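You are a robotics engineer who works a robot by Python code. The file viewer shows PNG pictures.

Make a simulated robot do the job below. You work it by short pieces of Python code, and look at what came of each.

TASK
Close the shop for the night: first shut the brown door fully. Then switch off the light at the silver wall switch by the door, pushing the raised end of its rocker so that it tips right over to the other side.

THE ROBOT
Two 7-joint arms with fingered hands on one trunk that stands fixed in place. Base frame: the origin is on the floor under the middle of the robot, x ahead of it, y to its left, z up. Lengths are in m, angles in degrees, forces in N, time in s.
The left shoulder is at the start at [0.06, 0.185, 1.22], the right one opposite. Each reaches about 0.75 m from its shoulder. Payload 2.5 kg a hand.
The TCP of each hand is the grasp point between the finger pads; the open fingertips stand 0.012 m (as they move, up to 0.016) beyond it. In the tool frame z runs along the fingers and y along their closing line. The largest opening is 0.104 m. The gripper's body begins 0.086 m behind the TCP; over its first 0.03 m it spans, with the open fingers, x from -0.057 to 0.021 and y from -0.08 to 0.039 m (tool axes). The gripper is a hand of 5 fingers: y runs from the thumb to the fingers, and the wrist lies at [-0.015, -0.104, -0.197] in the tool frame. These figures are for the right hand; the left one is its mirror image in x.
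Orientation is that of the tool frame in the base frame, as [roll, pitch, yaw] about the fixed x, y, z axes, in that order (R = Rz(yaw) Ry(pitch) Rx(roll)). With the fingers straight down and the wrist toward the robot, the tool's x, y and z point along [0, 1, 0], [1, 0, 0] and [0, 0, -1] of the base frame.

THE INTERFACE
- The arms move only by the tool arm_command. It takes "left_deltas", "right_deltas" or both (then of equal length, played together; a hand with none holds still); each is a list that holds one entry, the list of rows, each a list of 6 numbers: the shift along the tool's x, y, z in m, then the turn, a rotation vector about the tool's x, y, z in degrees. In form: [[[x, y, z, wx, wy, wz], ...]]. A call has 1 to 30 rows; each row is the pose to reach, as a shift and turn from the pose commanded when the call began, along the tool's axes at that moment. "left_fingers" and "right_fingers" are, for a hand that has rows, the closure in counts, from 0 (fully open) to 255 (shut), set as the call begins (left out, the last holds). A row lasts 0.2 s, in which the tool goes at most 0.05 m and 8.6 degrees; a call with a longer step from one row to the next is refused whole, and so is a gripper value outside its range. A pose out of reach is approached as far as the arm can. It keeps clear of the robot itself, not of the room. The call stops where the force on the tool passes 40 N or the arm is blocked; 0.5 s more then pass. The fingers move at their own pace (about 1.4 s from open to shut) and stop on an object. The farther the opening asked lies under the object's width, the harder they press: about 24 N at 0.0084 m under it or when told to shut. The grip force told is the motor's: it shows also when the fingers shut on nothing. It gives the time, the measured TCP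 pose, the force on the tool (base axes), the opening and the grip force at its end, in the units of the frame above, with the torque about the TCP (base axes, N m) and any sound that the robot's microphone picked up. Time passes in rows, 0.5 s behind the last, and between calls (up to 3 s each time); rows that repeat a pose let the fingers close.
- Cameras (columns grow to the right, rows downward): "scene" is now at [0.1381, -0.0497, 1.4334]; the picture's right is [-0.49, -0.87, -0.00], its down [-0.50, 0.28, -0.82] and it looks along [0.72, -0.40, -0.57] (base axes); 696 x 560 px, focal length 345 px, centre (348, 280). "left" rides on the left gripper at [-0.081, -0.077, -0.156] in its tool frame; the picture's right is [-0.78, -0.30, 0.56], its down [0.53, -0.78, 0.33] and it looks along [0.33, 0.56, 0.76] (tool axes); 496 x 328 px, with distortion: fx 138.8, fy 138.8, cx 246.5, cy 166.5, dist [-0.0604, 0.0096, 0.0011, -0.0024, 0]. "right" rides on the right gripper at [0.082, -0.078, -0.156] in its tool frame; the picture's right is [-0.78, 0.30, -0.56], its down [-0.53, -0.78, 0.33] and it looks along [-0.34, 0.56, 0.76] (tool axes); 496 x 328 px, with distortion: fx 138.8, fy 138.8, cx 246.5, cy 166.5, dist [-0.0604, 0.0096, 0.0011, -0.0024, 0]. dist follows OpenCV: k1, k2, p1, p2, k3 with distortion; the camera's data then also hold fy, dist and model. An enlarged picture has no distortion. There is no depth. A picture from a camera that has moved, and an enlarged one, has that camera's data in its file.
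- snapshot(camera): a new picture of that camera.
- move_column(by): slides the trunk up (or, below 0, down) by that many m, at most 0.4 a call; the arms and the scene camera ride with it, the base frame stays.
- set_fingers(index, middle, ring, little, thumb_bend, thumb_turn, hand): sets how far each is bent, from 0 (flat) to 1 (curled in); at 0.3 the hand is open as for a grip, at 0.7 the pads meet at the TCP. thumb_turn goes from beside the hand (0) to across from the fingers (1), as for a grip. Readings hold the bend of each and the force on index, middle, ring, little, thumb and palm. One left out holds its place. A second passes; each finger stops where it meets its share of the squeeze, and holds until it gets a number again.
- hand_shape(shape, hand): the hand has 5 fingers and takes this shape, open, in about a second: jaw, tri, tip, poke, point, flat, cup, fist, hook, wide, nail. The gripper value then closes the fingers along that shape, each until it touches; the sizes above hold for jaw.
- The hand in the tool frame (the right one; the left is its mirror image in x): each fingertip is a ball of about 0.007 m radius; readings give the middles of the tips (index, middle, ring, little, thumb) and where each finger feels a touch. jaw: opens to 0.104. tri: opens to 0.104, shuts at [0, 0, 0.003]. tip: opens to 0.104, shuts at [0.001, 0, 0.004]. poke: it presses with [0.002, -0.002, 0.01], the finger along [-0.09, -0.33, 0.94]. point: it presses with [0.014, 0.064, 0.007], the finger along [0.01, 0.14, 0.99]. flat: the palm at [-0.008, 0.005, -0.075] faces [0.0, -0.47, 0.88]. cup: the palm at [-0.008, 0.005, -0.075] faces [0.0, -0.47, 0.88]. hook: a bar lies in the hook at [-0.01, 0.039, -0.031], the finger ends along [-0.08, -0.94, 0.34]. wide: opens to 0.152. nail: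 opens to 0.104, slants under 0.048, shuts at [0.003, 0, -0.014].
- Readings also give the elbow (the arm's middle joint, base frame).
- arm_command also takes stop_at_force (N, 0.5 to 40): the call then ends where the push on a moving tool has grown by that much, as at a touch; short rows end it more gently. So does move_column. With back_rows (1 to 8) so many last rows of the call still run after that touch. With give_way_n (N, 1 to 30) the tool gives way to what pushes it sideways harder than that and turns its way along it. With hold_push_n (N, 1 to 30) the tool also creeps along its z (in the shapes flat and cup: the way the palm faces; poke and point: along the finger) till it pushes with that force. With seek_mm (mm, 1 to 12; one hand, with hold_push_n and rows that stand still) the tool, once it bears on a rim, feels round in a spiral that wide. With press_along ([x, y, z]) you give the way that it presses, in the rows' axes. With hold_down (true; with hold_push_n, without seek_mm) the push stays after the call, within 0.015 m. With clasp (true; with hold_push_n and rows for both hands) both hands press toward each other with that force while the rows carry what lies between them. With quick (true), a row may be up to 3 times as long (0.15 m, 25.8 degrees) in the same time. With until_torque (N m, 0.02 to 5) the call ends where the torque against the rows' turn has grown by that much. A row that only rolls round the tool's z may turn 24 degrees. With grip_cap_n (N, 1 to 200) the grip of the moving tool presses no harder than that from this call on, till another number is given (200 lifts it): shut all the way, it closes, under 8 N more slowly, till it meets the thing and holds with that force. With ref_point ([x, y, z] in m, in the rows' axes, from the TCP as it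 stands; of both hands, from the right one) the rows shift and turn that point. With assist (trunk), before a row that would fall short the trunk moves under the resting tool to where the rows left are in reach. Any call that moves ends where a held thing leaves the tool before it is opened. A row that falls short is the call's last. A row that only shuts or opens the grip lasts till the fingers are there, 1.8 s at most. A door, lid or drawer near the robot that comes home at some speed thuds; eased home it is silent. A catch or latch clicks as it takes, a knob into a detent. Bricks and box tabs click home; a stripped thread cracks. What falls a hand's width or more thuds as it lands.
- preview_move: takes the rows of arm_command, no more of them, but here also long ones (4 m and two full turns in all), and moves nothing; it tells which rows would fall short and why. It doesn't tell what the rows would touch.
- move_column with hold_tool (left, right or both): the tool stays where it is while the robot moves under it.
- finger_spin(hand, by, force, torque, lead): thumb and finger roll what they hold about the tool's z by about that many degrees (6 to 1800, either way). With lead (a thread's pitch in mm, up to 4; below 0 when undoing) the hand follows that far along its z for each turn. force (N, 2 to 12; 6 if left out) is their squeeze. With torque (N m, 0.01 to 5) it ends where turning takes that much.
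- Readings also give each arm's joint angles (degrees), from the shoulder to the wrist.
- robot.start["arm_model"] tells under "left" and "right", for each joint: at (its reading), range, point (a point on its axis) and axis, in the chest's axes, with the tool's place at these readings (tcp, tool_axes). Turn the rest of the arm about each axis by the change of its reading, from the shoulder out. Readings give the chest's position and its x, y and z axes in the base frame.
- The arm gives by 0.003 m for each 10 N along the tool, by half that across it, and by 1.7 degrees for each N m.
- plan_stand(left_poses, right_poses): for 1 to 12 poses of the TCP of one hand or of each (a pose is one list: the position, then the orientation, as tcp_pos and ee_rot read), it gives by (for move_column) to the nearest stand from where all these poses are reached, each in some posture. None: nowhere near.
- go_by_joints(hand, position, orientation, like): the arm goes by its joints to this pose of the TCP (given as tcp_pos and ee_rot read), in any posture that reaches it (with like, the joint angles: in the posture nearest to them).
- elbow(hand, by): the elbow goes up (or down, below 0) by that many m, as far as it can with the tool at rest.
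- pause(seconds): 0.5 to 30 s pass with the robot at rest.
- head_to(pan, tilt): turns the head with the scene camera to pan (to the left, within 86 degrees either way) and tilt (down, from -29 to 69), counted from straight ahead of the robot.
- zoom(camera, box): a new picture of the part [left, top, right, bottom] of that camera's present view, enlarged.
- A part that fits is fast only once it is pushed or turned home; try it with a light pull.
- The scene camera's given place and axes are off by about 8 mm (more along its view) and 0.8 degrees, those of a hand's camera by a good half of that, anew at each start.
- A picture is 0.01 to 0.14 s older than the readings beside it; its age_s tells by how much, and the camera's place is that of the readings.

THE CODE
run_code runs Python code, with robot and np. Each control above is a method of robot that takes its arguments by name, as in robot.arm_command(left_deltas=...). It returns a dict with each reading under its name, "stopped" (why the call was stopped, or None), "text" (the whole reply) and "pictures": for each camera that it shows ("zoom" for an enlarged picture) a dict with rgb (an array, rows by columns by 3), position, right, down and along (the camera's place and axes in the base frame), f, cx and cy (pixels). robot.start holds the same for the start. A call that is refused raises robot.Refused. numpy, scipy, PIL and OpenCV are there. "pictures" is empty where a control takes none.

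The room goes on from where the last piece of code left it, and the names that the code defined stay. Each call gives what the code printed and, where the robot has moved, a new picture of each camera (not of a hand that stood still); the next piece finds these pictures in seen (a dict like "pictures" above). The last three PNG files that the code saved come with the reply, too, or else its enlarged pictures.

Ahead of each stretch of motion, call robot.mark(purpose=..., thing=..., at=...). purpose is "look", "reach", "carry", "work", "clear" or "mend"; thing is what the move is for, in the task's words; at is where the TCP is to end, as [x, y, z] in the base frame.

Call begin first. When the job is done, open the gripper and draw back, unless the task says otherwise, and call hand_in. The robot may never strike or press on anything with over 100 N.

Request:
begin()

```text
The code runs in /workdir/runs/start0.
time_s: 0.0
left_tcp_pos: [0.4533, -0.0088, 1.2575]
left_ee_rot: [-179.8, 0.0, 90.0]
left_force: [-0.2, -0.9, -0.4]
left_torque: [0.01, 0.0, 0.0]
left_finger_gap: 0.1034
left_gripper_force: 0.0
left_shape: jaw
left_bend: [0.3, 0.3, 0.3, 0.3, 0.3, 0.97]
left_finger forces: [0.1, 0.0, 0.1, 0.1, 0.1, 0.1]
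left_fingertips: [[-0.006, 0.0578, 0.0031], [0.011, 0.0591, 0.0041], [0.0277, 0.0596, 0.0], [0.0433, 0.0568, -0.0193], [-0.0005, -0.0596, 0.0018]]
left_joint angles: [121.6, 15.7, -79.4, 86.4, 84.1, -98.7, 69.9]
left_elbow: [0.2881, 0.2395, 1.3622]
right_tcp_pos: [0.238, -0.3001, 1.318]
right_ee_rot: [-180.0, -0.2, 90.1]
right_force: [-0.6, 0.2, 0.5]
right_torque: [0.02, -0.05, 0.03]
right_finger_gap: 0.1037
right_gripper_force: 0.1
right_shape: jaw
right_bend: [0.3, 0.3, 0.3, 0.3, 0.3, 0.97]
right_finger forces: [0.0, 0.0, 0.0, 0.0, 0.0, 0.0]
right_fingertips: [[0.0061, 0.0581, 0.0032], [-0.0109, 0.0591, 0.0043], [-0.0288, 0.0589, -0.0008], [-0.0424, 0.0568, -0.0189], [0.0, -0.0582, 0.0025]]
right_joint angles: [36.4, 113.9, 28.9, 111.2, -56.5, 104.8, -148.0]
right_elbow: [0.0038, -0.4304, 1.3261]
trunk travel left (down, up): [-0.775, 0.075]
chest position: [0.0028, -0.002, 1.2191]
chest axes: [[1.0, -0.0002, -0.0024], [0.0002, 1.0, 0.0016], [0.0024, -0.0016, 1.0]]
head pan, tilt: [-29.2, 34.4]
at 0 s; pictures: scene, right, left
```

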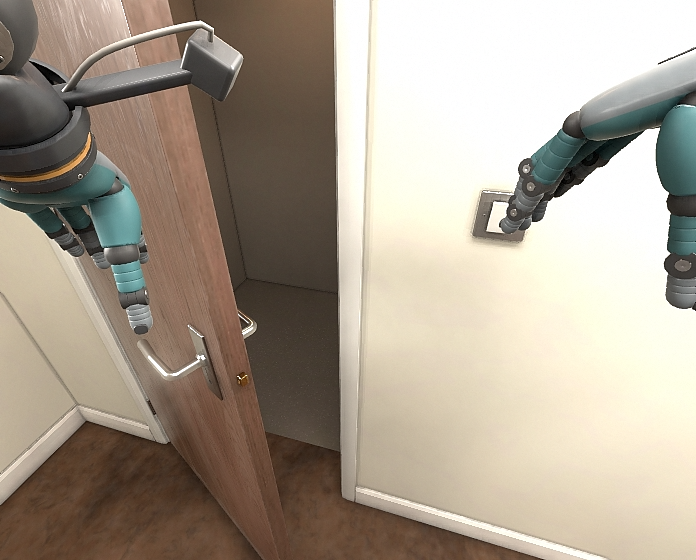

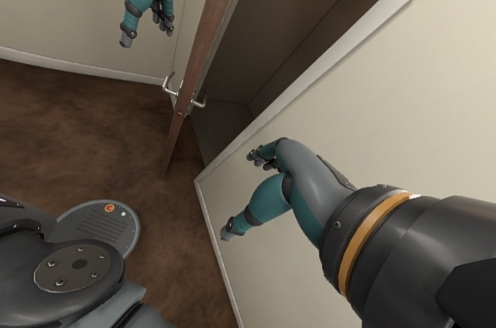

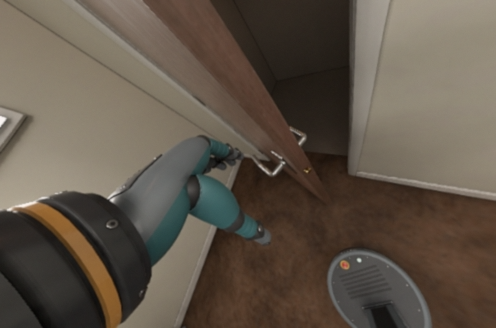

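```python
import numpy as np, cv2
from PIL import Image
np.set_printoptions(precision=4, suppress=True)
print(robot.start.keys())
for k,v in robot.start['pictures'].items():
    print(k, {a:b for a,b in v.items() if a!='rgb'})
print(robot.start['arm_model'])
S0=robot.start['pictures']
z1=robot.zoom(camera='scene', box=[450,170,550,260])
z2=robot.zoom(camera='scene', box=[120,290,280,420])
print({a:b for a,b in z1['pictures']['zoom'].items() if a!='rgb'}, z1['pictures']['zoom']['rgb'].shape)
Image.fromarray(S0['scene']['rgb']).resize((1392,1120),Image.LANCZOS).save('s0.png')
Image.fromarray(z1['pictures']['zoom']['rgb']).save('z1.png')
Image.fromarray(z2['pictures']['zoom']['rgb']).save('z2.png')
```

```text
dict_keys(['stopped', 'text', 'time_s', 'left_tcp_pos', 'left_ee_rot', 'left_force', 'left_torque', 'left_finger_gap', 'left_gripper_force', 'left_shape', 'left_bend', 'left_finger forces', 'left_fingertips', 'left_joint angles', 'left_elbow', 'right_tcp_pos', 'right_ee_rot', 'right_force', 'right_torque', 'right_finger_gap', 'right_gripper_force', 'right_shape', 'right_bend', 'right_finger forces', 'right_fingertips', 'right_joint angles', 'right_elbow', 'trunk travel left (down, up)', 'chest position', 'chest axes', 'head pan, tilt', 'pictures', 'arm_model'])
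scene {'position': array([ 0.1381, -0.0497,  1.4334]), 'right': array([-0.4884, -0.8726, -0.0002]), 'down': array([-0.4956,  0.2776, -0.823 ]), 'along': array([ 0.7182, -0.4018, -0.568 ]), 'f': 344.6, 'cx': 348.0, 'cy': 280.0, 'age_s': 0.03}
right {'position': array([ 0.1605, -0.2182,  1.4732]), 'right': array([ 0.2976, -0.7762,  0.5559]), 'down': array([-0.7762, -0.5357, -0.3323]), 'along': array([ 0.5558, -0.3326, -0.7619]), 'f': 138.8, 'cx': 246.5, 'cy': 166.5, 'fy': 138.8, 'dist': array([-0.0604,  0.0096,  0.0011, -0.0024,  0.    ]), 'model': 'radial', 'age_s': 0.051}
left {'position': array([ 0.3765, -0.0889,  1.4126]), 'right': array([-0.2967, -0.7753, -0.5576]), 'down': array([-0.7776,  0.5351, -0.3303]), 'along': array([ 0.5544,  0.3357, -0.7615]), 'f': 138.8, 'cx': 246.5, 'cy': 166.5, 'fy': 138.8, 'dist': array([-0.0604,  0.0096,  0.0011, -0.0024,  0.    ]), 'model': 'radial', 'age_s': 0.053}
{'left': {'at': [121.6, 15.72, -79.41, 86.43, 84.12, -98.7, 69.86], 'range': [[-66.0, 170.0], [-23.0, 147.0], [-147.0, 147.0], [2.0, 144.0], [-164.0, 164.0], [-115.0, 115.0], [-172.0, 172.0]], 'point': [[0.057, 0.1268, -0.0001], [0.057, 0.187, -0.0002], [0.1233, 0.209, 0.0408], [0.2806, 0.2414, 0.1424], [0.3116, 0.1724, 0.1789], [0.3428, 0.0116, 0.236], [0.3761, 0.0115, 0.1922]], 'axis': [[0.0, -1.0, 0.0016], [-0.5261, 0.0014, 0.8504], [-0.8187, -0.2717, -0.506], [0.5594, -0.1783, -0.8095], [-0.1805, 0.927, -0.3289], [-0.7475, -0.3466, -0.5667], [-0.6047, 0.0017, 0.7965]], 'slides': [False, False, False, False, False, False, False], 'tcp': [0.448, -0.0038, 0.0391], 'tool_axes': [[-0.001, 1.0, -0.0029], [1.0, 0.001, 0.0036], [0.0036, -0.0029, -1.0]]}, 'right': {'at': [36.42, 113.89, 28.9, 111.22, -56.48, 104.83, -147.99], 'range': [[-66.0, 170.0], [-23.0, 147.0], [-147.0, 147.0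], [2.0, 144.0], [-164.0, 164.0], [-115.0, 115.0], [-172.0, 172.0]], 'point': [[0.057, -0.1228, 0.0003], [0.057, -0.183, 0.0004], [0.0375, -0.2571, 0.0269], [0.0007, -0.4258, 0.1061], [0.04, -0.3995, 0.1756], [0.1262, -0.3102, 0.2967], [0.1595, -0.3103, 0.2529]], 'axis': [[0.0, -1.0, 0.0016], [-0.8033, -0.001, -0.5956], [-0.2412, -0.9138, 0.3267], [-0.865, 0.3551, 0.3546], [0.4975, 0.5145, 0.6984], [-0.423, 0.8468, -0.3225], [0.6048, -0.0012, -0.7964]], 'slides': [False, False, False, False, False, False, False], 'tcp': [0.2314, -0.2956, 0.0998], 'tool_axes': [[-0.0011, 1.0, -0.0023], [1.0, 0.0011, 0.0037], [0.0037, -0.0023, -1.0]]}}
{'position': array([ 0.1381, -0.0497,  1.4334]), 'right': array([-0.4884, -0.8726, -0.0002]), 'down': array([-0.4956,  0.2776, -0.823 ]), 'along': array([ 0.7182, -0.4018, -0.568 ]), 'f': 2144.0, 'cx': -597.8, 'cy': 684.4, 'age_s': 0.03} (560, 696, 3)
at 0 s; pictures: s0.png, z1.png, z2.png
```

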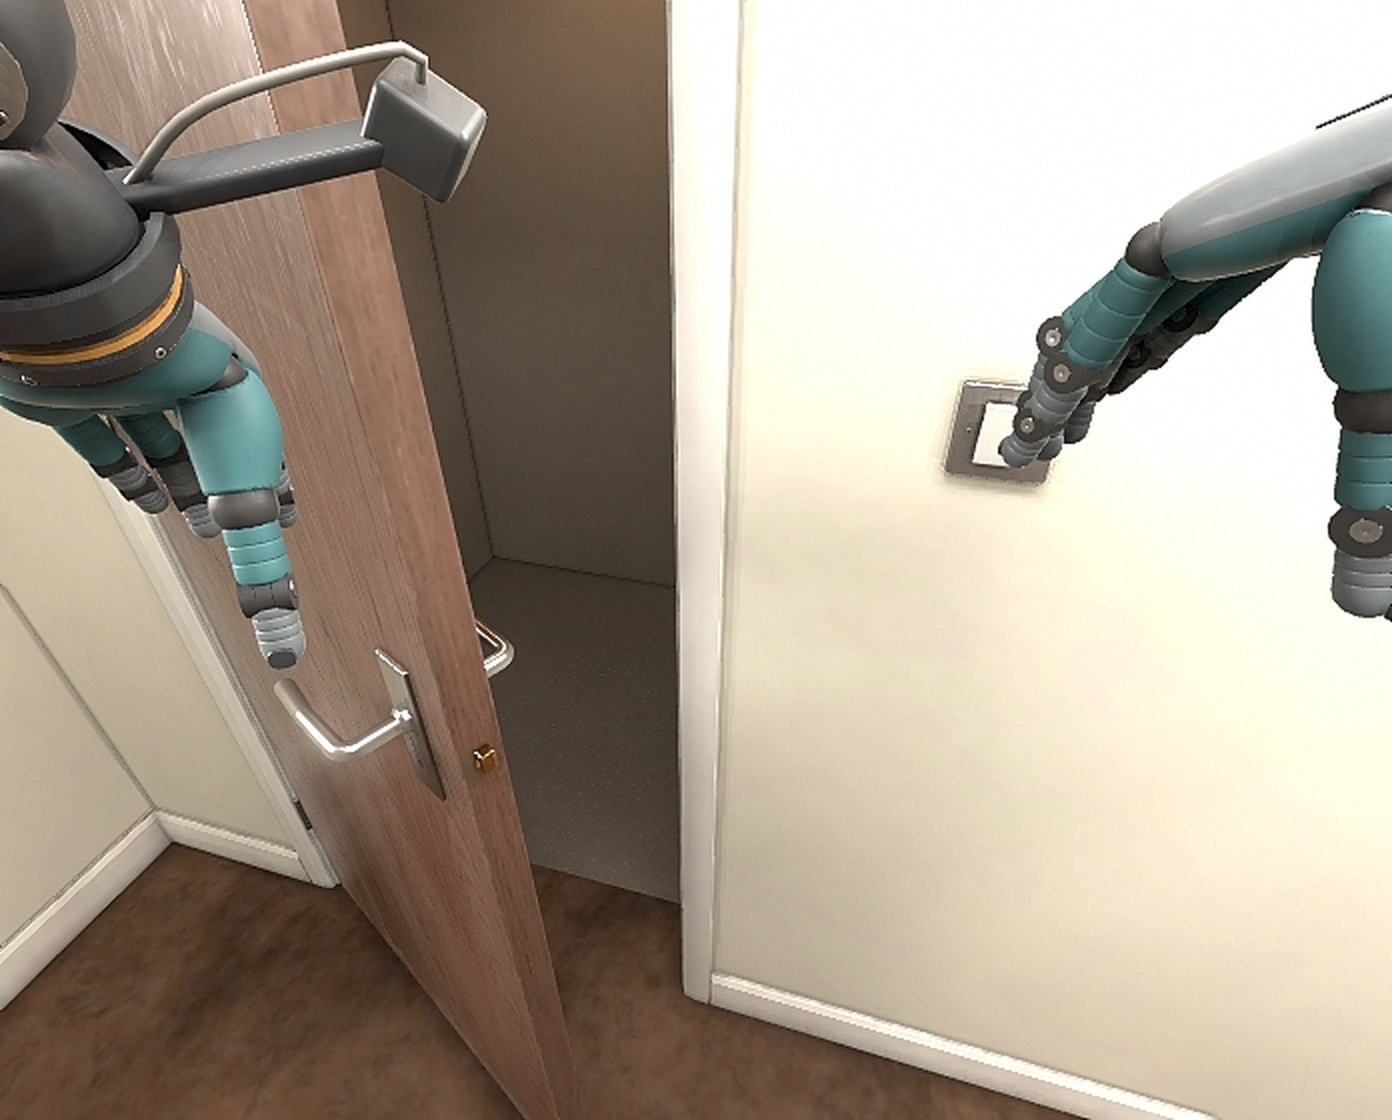

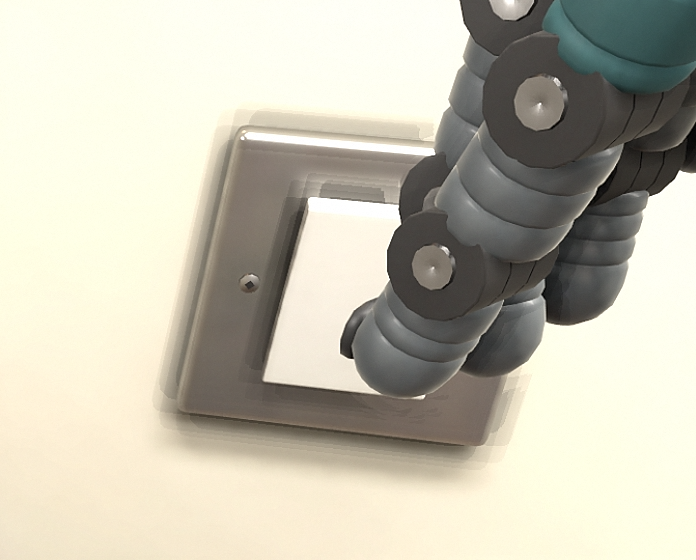

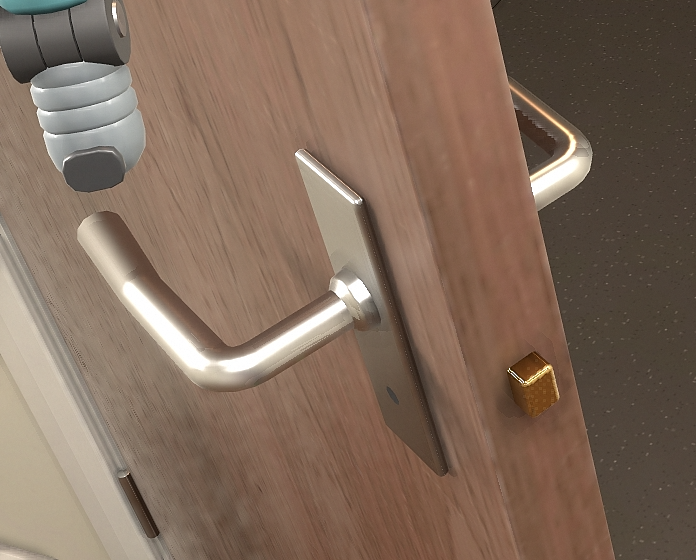

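```python
def ray(c,u,v):
    if 'dist' in c and c.get('dist') is not None:
        K=np.array([[c['f'],0,c['cx']],[0,c.get('fy',c['f']),c['cy']],[0,0,1.]])
        p=cv2.undistortPointsIter(np.array([[[u,v]]],float),K,np.array(c['dist'],float),None,None,(3,100,1e-9))[0,0]
        x,y=p
    else:
        x=(u-c['cx'])/c['f']; y=(v-c['cy'])/c['f']
    d=np.array(c['right'])*x+np.array(c['down'])*y+np.array(c['along'])
    return np.array(c['position']), d/np.linalg.norm(d)
def onz(c,u,v,z=0):
    o,d=ray(c,u,v); return o+d*(z-o[2])/d[2]
def onplane(c,u,v,p,n):
    o,d=ray(c,u,v); return o+d*np.dot(np.array(p)-o,n)/np.dot(d,n)
def tri(*obs):
    A=np.zeros((3,3));b=np.zeros(3)
    rs=[ray(*o) for o in obs]
    for o,d in rs:
        M=np.eye(3)-np.outer(d,d);A+=M;b+=M@o
    p=np.linalg.solve(A,b)
    return p,[float(np.linalg.norm(np.cross(p-o,d))) for o,d in rs]
def proj(c,p):
    q=np.array(p)-c['position']
    x,y,z=q@c['right'],q@c['down'],q@c['along']
    x/=z;y/=z
    if c.get('dist') is not None:
        k1,k2,p1,p2,k3=c['dist'];r2=x*x+y*y
        f=1+k1*r2+k2*r2*r2
        x,y=x*f+2*p1*x*y+p2*(r2+2*x*x), y*f+p1*(r2+2*y*y)+2*p2*x*y
    return np.array([c['cx']+c['f']*x,c['cy']+c['f']*y])
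sc=S0['scene']
for n,(u,v) in dict(rj1=(685,992),rj2=(708,1002),sk1=(712,1003),sk2=(1130,1118),lj1=(310,882),lj2=(335,886),corner=(172,842),lw=(0,1008),db1=(340,885),db2=(528,1118),th1=(535,863),th2=(680,903)).items():
    print(n,onz(sc,u/2,v/2))
zl=robot.zoom(camera='left', box=[230,100,390,220])['pictures']['zoom']
zr=robot.zoom(camera='right', box=[130,50,290,200])['pictures']['zoom']
zl2=robot.zoom(camera='left', box=[0,70,100,180])['pictures']['zoom']
Image.fromarray(zl['rgb']).save('z1.png');Image.fromarray(zr['rgb']).save('z2.png');Image.fromarray(zl2['rgb']).save('z3.png')
Z2=z2['pictures']['zoom'];Z1=z1['pictures']['zoom']
print(zl['rgb'].shape)
```

```text
rj1 [ 0.6874 -0.3325  0.    ]
rj2 [ 0.6507 -0.3623  0.    ]
sk1 [ 0.6455 -0.368   0.    ]
sk2 [ 0.149  -0.8933  0.    ]
lj1 [1.2822 0.2763 0.    ]
lj2 [1.2457 0.2297 0.    ]
corner [1.5432 0.5449 0.    ]
lw [1.294 0.808 0.   ]
db1 [1.2428 0.2199 0.    ]
db2 [ 0.6444 -0.0083  0.    ]
th1 [ 1.0853 -0.1667  0.    ]
th2 [ 0.8461 -0.4066  0.    ]
(324, 496, 3)
at 0 s; pictures: z1.png, z2.png, z3.png
```

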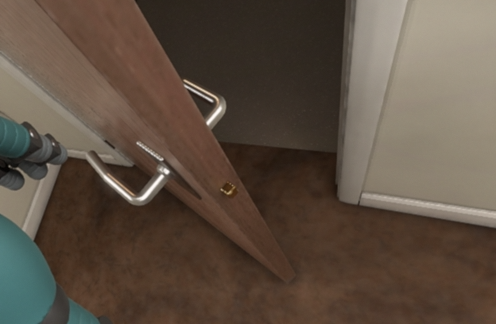

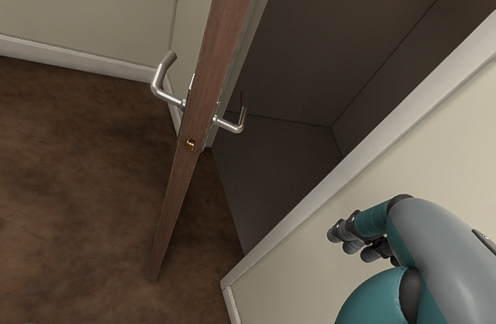

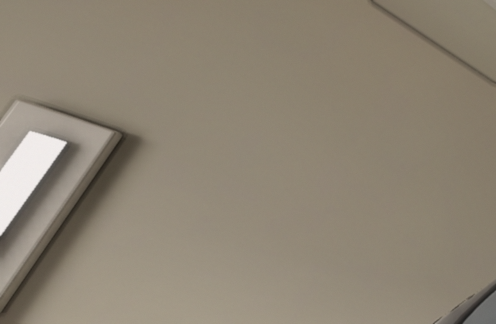

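```python
print('latch',tri((Z2,533,380),(zl,228,188),(zr,190,144)))
print('handle bend',tri((Z2,220,370),(zl,139,200),(zr,155,88)))
print('handle root',tri((Z2,348,303),(zl,163,171),(zr,184,103)))
print('handle tip',tri((Z2,99,227),(zl,91,156),(zr,171,56)))
print('far handle bend',tri((Z2,580,155),(zl,221,102),(zr,240,130)))
print('door corner', onz(zl,288,283,0.01), onz(zl,295,276,0.01), onz(zr,146,279,0.01), onz(zr,157,281,0.01))
print('jamb', onz(zl,338,199), onz(zl,358,205), onz(zl,496,228), onz(zr,220,284))
t=np.array([0.687,0.727,0]);n=np.array([-0.727,0.687,0])
pw=np.array([0.6455,-0.368,0])-n*0.012
for uv in [(240,127),(180,412),(480,445),(308,198),(263,382),(424,398),(249,283)]:
    print(uv,onplane(Z1,*uv,pw+n*0.01,n))
for uv in [(17,100),(122,133),(28,131),(68,141)]:
    print(uv,ray(zl2,*uv), onplane(zl2,*uv,[1.294,0.808,0],t))
Image.fromarray(S0['left']['rgb']).resize((1488,984),Image.LANCZOS).save('l0.png')
Image.fromarray(S0['right']['rgb']).resize((1488,984),Image.LANCZOS).save('r0.png')
```

```text
latch (array([ 0.545 , -0.083 ,  0.9863]), [0.0024867788257982395, 0.005200613868488723, 0.0033234430071873468])
handle bend (array([0.5849, 0.0156, 1.0078]), [0.0025138935868106458, 0.0038759022762546963, 0.0027258278084465546])
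handle root (array([ 0.6061, -0.0292,  0.9995]), [0.003003836679791066, 0.0038229278801234705, 0.0033901035834487843])
handle tip (array([0.7   , 0.0542, 0.994 ]), [0.0007915727254199774, 0.002203952971168088, 0.0027309043013306485])
far handle bend (array([ 0.6439, -0.1338,  1.0002]), [0.003860275022824808, 0.006474456131467114, 0.0030897738922545715])
door corner [ 0.5422 -0.0716  0.01  ] [ 0.5529 -0.1024  0.01  ] [ 0.5347 -0.0638  0.01  ] [ 0.5491 -0.1054  0.01  ]
jamb [ 0.7141 -0.3545  0.    ] [ 0.669  -0.3867  0.    ] [ 0.4598 -0.5973  0.    ] [ 0.6839 -0.3533  0.    ]
(240, 127) [ 0.5112 -0.513   1.2321]
(180, 412) [ 0.5102 -0.514   1.1478]
(480, 445) [ 0.4549 -0.5726  1.1477]
(308, 198) [ 0.4967 -0.5284  1.2143]
(263, 382) [ 0.4964 -0.5287  1.1598]
(424, 398) [ 0.4672 -0.5596  1.1601]
(249, 283) [ 0.5033 -0.5214  1.1888]
(17, 100) (array([ 0.3765, -0.0889,  1.4126]), array([0.6687, 0.7077, 0.2279])) [1.257  0.843  1.7126]
(122, 133) (array([ 0.3765, -0.0889,  1.4126]), array([0.6797, 0.7146, 0.1658])) [1.2601 0.84   1.6281]
(28, 131) (array([ 0.3765, -0.0889,  1.4126]), array([0.6488, 0.7306, 0.2127])) [1.2282 0.8702 1.6918]
(68, 141) (array([ 0.3765, -0.0889,  1.4126]), array([0.654 , 0.7321, 0.1906])) [1.231  0.8676 1.6617]
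at 0 s; pictures: l0.png, r0.png
```

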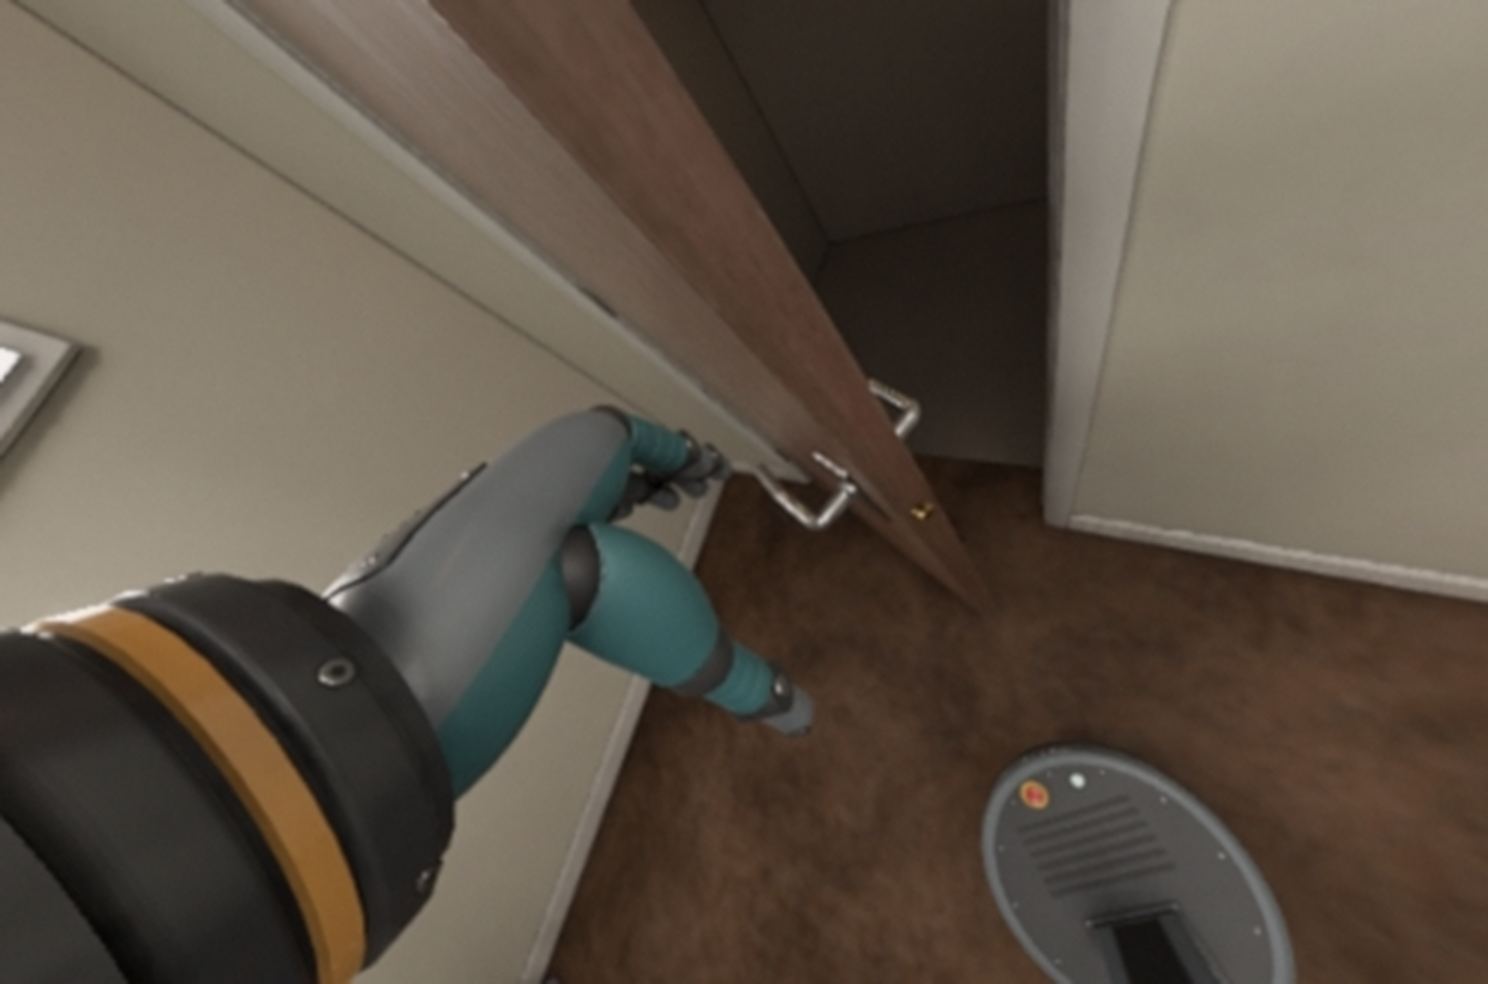

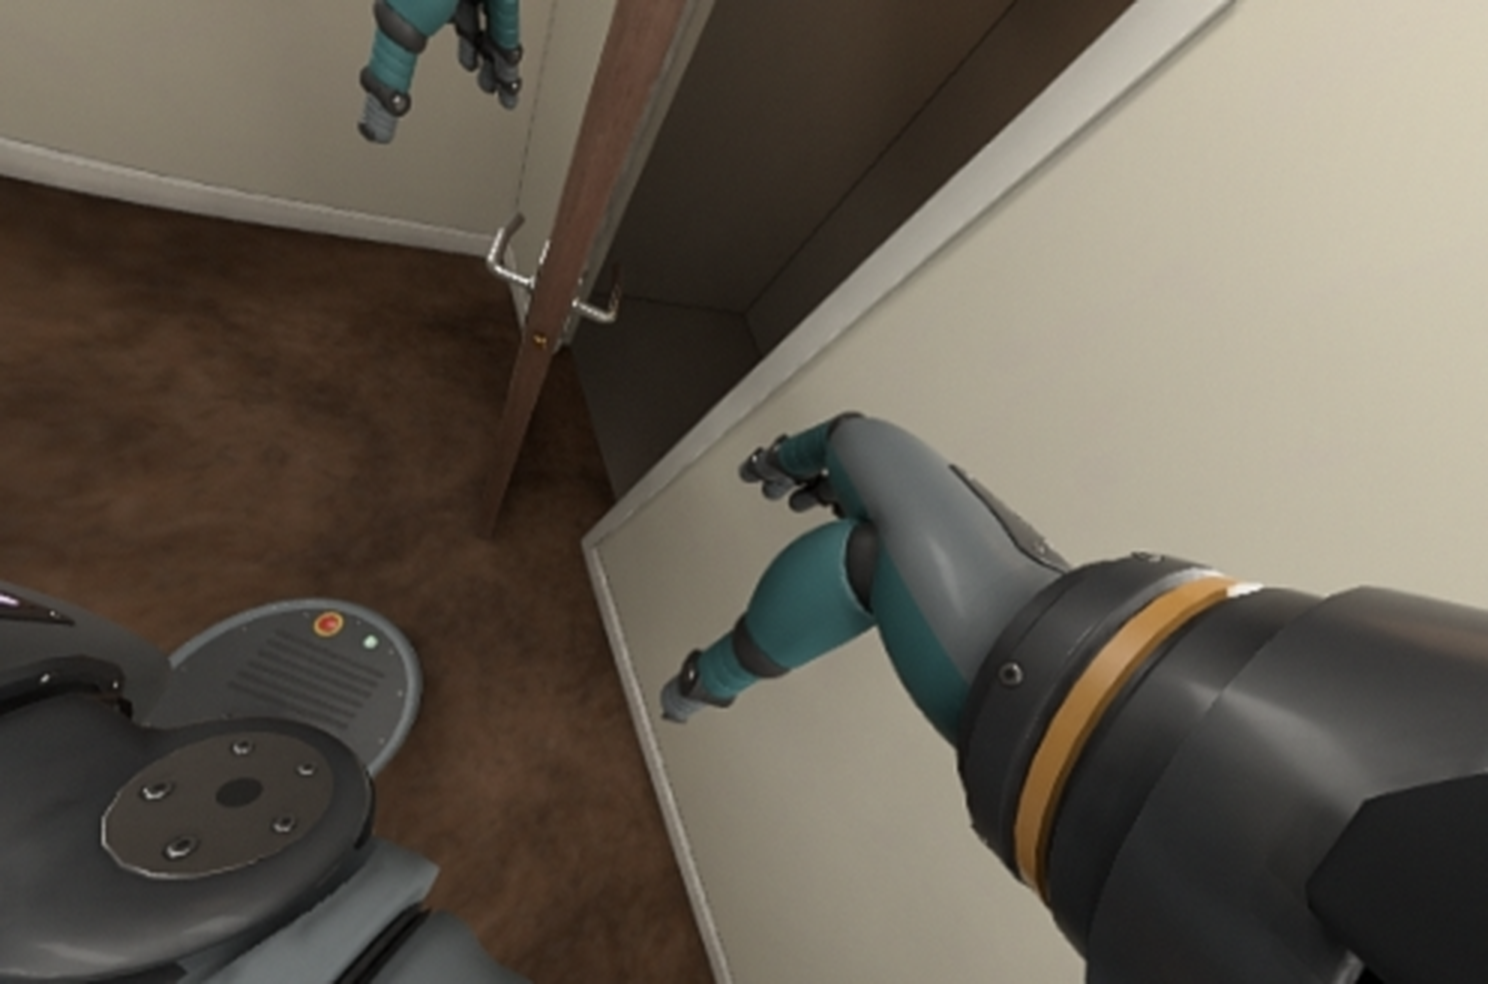

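```python
from scipy.spatial.transform import Rotation as Rot, Slerp
from scipy.optimize import least_squares
AM=robot.start['arm_model']
def fk(side,q,chest=None,cax=None):
    m=AM[side]
    pts=[np.array(p,float) for p in m['point']]; ax=[np.array(a,float)/np.linalg.norm(a) for a in m['axis']]
    R=np.eye(3);T=np.zeros(3);P=[]
    for i in range(7):
        P.append(R@pts[i]+T)
        Ri=Rot.from_rotvec(ax[i]*np.radians(q[i]-m['at'][i])).as_matrix()
        T=R@(pts[i]-Ri@pts[i])+T; R=R@Ri
    tcp=R@np.array(m['tcp'])+T; Rt=R@np.array(m['tool_axes']).T
    c=np.array(robot.start['chest position'] if chest is None else chest); A=np.array(robot.start['chest axes'] if cax is None else cax).T
    return A@tcp+c, A@Rt, np.array([A@p+c for p in P])
print(fk('right',AM['right']['at']))
print(fk('right',[0]*7))
print(fk('right',[0,0,0,90,0,0,0]))
za=robot.zoom(camera='scene', box=[215,355,275,405])['pictures']['zoom']
zb=robot.zoom(camera='scene', box=[300,400,420,520])['pictures']['zoom']
zc=robot.zoom(camera='scene', box=[120,370,220,470])['pictures']['zoom']
Image.fromarray(za['rgb']).save('z1.png');Image.fromarray(zb['rgb']).save('z2.png');Image.fromarray(zc['rgb']).save('z3.png')
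```

```text
(array([ 0.2344, -0.2978,  1.3179]), array([[-0.0009,  1.    ,  0.0013],
       [ 1.    ,  0.0009, -0.0007],
       [-0.0007,  0.0013, -1.    ]]), array([[ 0.0598, -0.1248,  1.2191],
       [ 0.0598, -0.185 ,  1.2191],
       [ 0.0403, -0.2592,  1.2455],
       [ 0.0037, -0.428 ,  1.3245],
       [ 0.0431, -0.4018,  1.394 ],
       [ 0.1297, -0.3127,  1.515 ],
       [ 0.1628, -0.3127,  1.4711]]))
(array([ 0.0242, -0.17  ,  0.4736]), array([[ 0.    ,  0.7986, -0.6019],
       [ 1.    ,  0.    ,  0.0001],
       [ 0.0001, -0.6019, -0.7986]]), array([[ 0.0598, -0.1248,  1.2191],
       [ 0.0598, -0.185 ,  1.2191],
       [ 0.0598, -0.185 ,  1.138 ],
       [ 0.0797, -0.185 ,  0.9491],
       [ 0.0596, -0.185 ,  0.8675],
       [ 0.0596, -0.1851,  0.694 ],
       [ 0.0596, -0.185 ,  0.639 ]]))
(array([ 0.5552, -0.1701,  0.8936]), array([[ 0.0001,  0.6019,  0.7986],
       [ 1.    , -0.    , -0.0001],
       [-0.    ,  0.7986, -0.6019]]), array([[ 0.0598, -0.1248,  1.2191],
       [ 0.0598, -0.185 ,  1.2191],
       [ 0.0598, -0.185 ,  1.138 ],
       [ 0.0797, -0.185 ,  0.9491],
       [ 0.1614, -0.185 ,  0.929 ],
       [ 0.3348, -0.1851,  0.9289],
       [ 0.3898, -0.1851,  0.9289]]))
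at 0 s; pictures: z1.png, z2.png, z3.png
```

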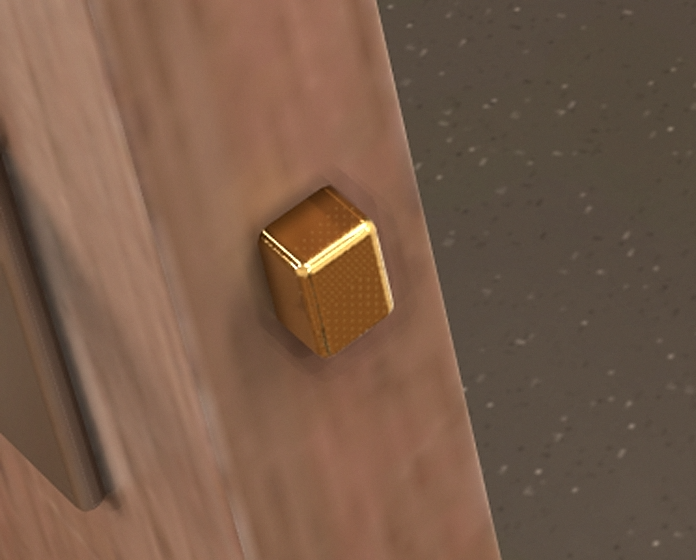

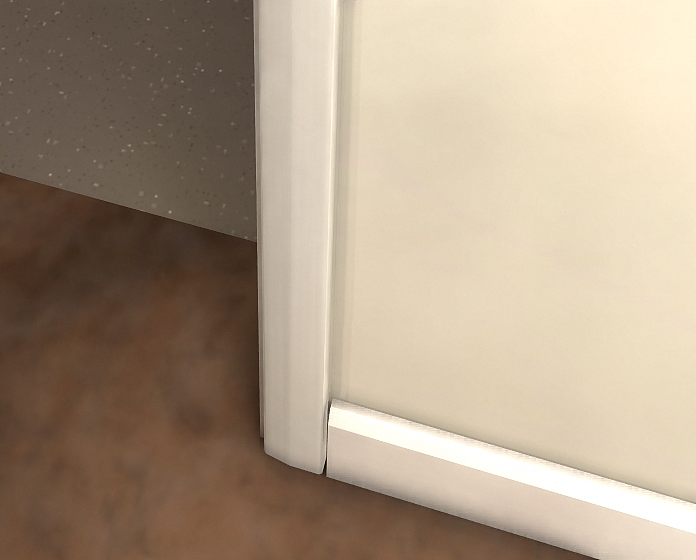

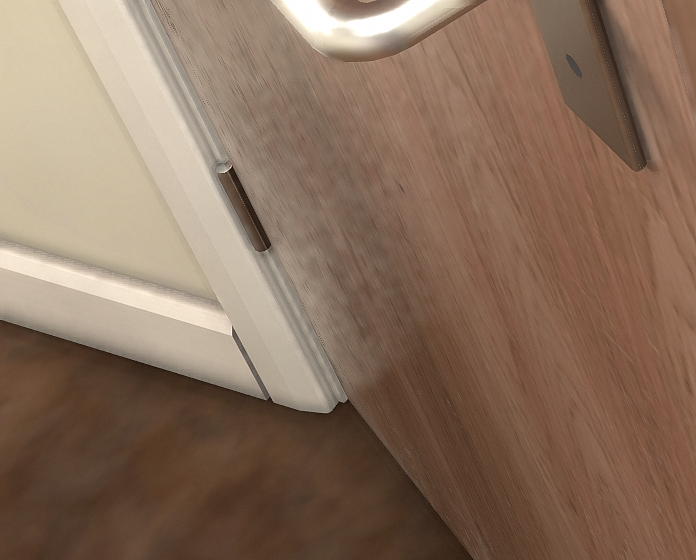

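```python
zd=robot.zoom(camera='left', box=[230,125,290,175])['pictures']['zoom']
ze=robot.zoom(camera='left', box=[300,150,390,215])['pictures']['zoom']
zf=robot.zoom(camera='right', box=[140,130,230,200])['pictures']['zoom']
for nm,z in (('z1',zd),('z2',ze),('z3',zf)):
    Image.fromarray(z['rgb']).resize((992,648),Image.LANCZOS).save(nm+'.png')
print('hinge floor',onz(zc,347,402),onz(zc,335,411),onz(zc,272,402),onz(zc,0,320),onz(zc,474,559,0.008))
print('jamb',onz(zb,266,453),onz(zb,322,474),onz(zb,328,477),onz(zb,600,559),onz(zb,262,437))
```

```text
hinge floor [1.2467 0.2203 0.    ] [1.2433 0.2293 0.    ] [1.2752 0.2713 0.    ] [1.4587 0.4569 0.    ] [1.067  0.1526 0.008 ]
jamb [ 0.6841 -0.3305  0.    ] [ 0.6481 -0.3627  0.    ] [ 0.6438 -0.3658  0.    ] [ 0.4896 -0.5219  0.    ] [ 0.6965 -0.3334  0.    ]
at 0 s; pictures: z1.png, z2.png, z3.png
```

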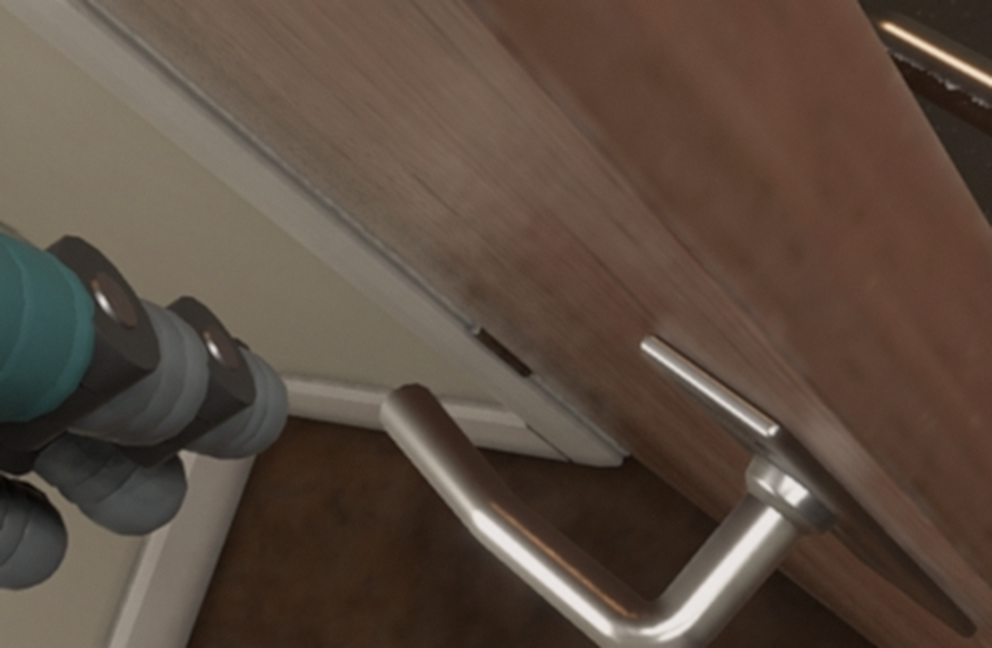

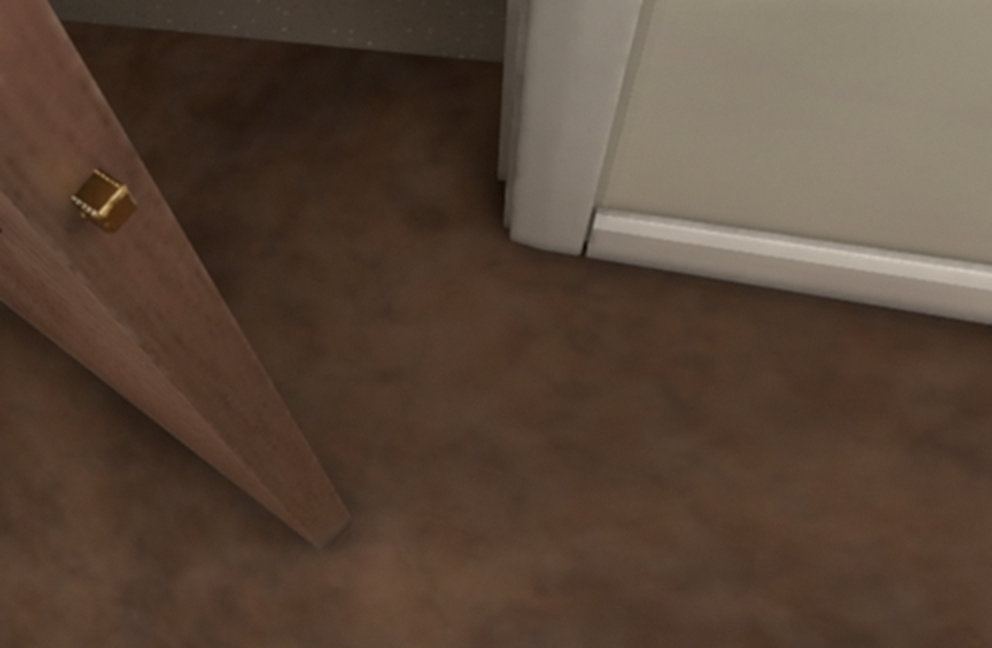

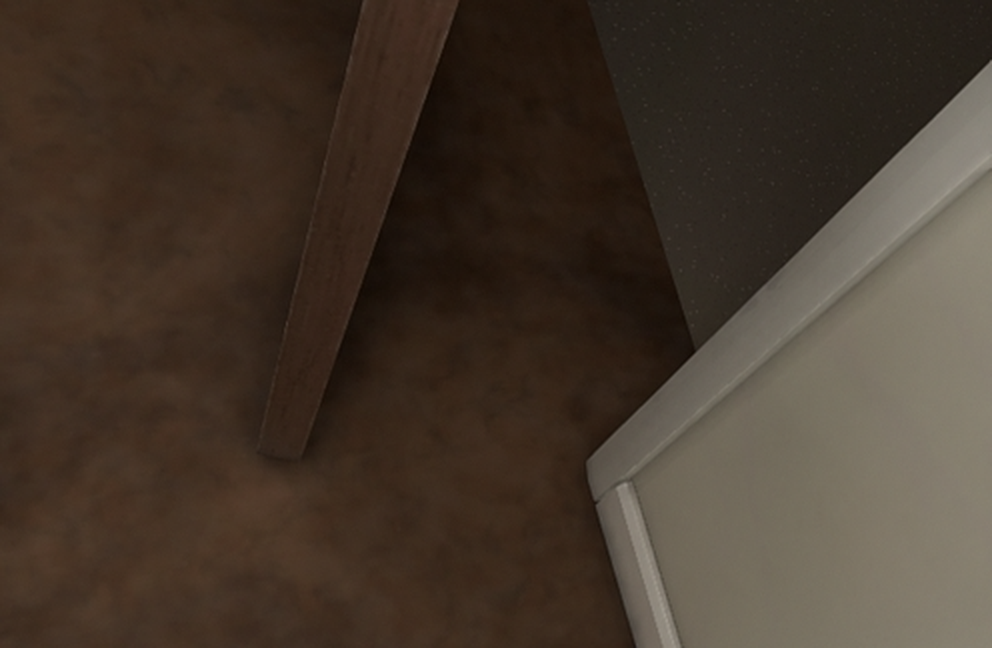

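```python
def adj(c,x):
    c=dict(c); R=Rot.from_rotvec(x[3:6]).as_matrix()
    c['position']=np.array(c['position'])+x[:3]
    for k in('right','down','along'): c[k]=R@np.array(c[k])
    return c
# name: (fixed z or None, [(cam id, pic, u, v)])
obs={
 'rjamb':(0,[(0,zb,326,476),(1,ze,585/2,256/2),(2,zf,596/2,502/2)]),
 'rjamb_in':(0,[(0,zb,266,453),(1,ze,510/2,239/2)]),
 'ljamb':(0,[(0,zc,270,401),(1,zd,570/2,462/2)]),
 'hingefloor':(0,[(0,zc,347,402),(1,zd,627/2,457/2)]),
 'knuckle_top':(None,[(0,zc,224,168),(1,zd,478/2,330/2)]),
 'dc_near':(0.008,[(1,ze,319/2,548/2),(2,zf,258/2,453/2)]),
 'dc_far':(0.008,[(1,ze,350/2,520/2),(2,zf,301/2,460/2)]),
 'latch':(None,[(0,za,338,246),(1,ze,115/2,201/2),(2,zr,190,145)]),
 'plate_tl':(None,[(0,Z2,300,152),(1,zd,646/2,342/2)]),
 'plate_tr':(None,[(0,Z2,358,201),(1,zd,774/2,431/2)]),
 'htip':(None,[(0,Z2,99,227),(1,zd,408/2,408/2),(2,zr,171,56)]),
 'hbend':(None,[(0,Z2,220,370),(1,zl,139,199),(2,zr,155,88)]),
 'corner':(0,[(0,sc,86,421),(1,zd,287/2,417/2)]),
}
names=list(obs)
P0=[tri(*[(o[1],o[2],o[3]) for o in obs[k][1]])[0] for k in names]
def res(x):
    r=[]
    for i in range(3):
        s=1 if i==0 else 0.55
        r+=list(x[6*i:6*i+3]/(0.006*s))+list(x[6*i+3:6*i+6]/np.radians(0.6*s))
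    for j,k in enumerate(names):
        p=x[18+3*j:21+3*j]
        if obs[k][0] is not None: r.append((p[2]-obs[k][0])/0.003)
        for ci,pic,u,v in obs[k][1]:
            c=adj(pic,x[6*ci:6*ci+6]); r+=list((proj(c,p)-[u,v])/pic['f']/0.002)
    return np.array(r)
sol=least_squares(res,np.r_[np.zeros(18),np.ravel(P0)])
X=sol.x;print(sol.cost)
for i in range(3):print(X[6*i:6*i+3],np.degrees(X[6*i+3:6*i+6]))
PT={k:X[18+3*j:21+3*j] for j,k in enumerate(names)}
for k in names:print(k,PT[k])
d=PT['ljamb']-PT['rjamb'];print(np.degrees(np.arctan2(d[1],d[0])),np.linalg.norm(d))
d=PT['knuckle_top']-PT['dc_near'];print(np.degrees(np.arctan2(d[1],d[0])),np.linalg.norm(d[:2]))
d=PT['hingefloor']-PT['dc_near'];print(np.degrees(np.arctan2(d[1],d[0])),np.linalg.norm(d[:2]))
print(onz(adj(sc,X[:6]),565,559))
```

```text
14.1792724277424
[ 0.0024 -0.0012 -0.0008] [-0.5345 -0.533  -0.0382]
[-0.0013  0.0013 -0.0029] [ 0.1745  0.1302 -0.0059]
[ 0.0006 -0.001   0.0031] [ 0.0713 -0.1158 -0.0419]
rjamb [ 0.6627 -0.3815  0.0003]
rjamb_in [ 0.7031 -0.3469 -0.0001]
ljamb [ 1.3011  0.2602 -0.0002]
hingefloor [ 1.2706  0.2084 -0.0001]
knuckle_top [1.2721 0.2104 0.2861]
dc_near [ 0.5372 -0.0638  0.0079]
dc_far [ 0.5488 -0.0997  0.0082]
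latch [ 0.5278 -0.0878  1.0131]
plate_tl [ 0.607  -0.034   1.0807]
plate_tr [ 0.5693 -0.0479  1.0817]
htip [0.6794 0.0442 1.0177]
hbend [0.5723 0.0088 1.0279]
corner [1.562  0.5284 0.    ]
45.148996226705435 0.9051646057564824
20.45935704779732 0.7844253086547774
20.359208161739314 0.7823244310213413
[ 0.1643 -0.9123  0.    ]
at 0 s; pictures: none, as the robot has not moved
```

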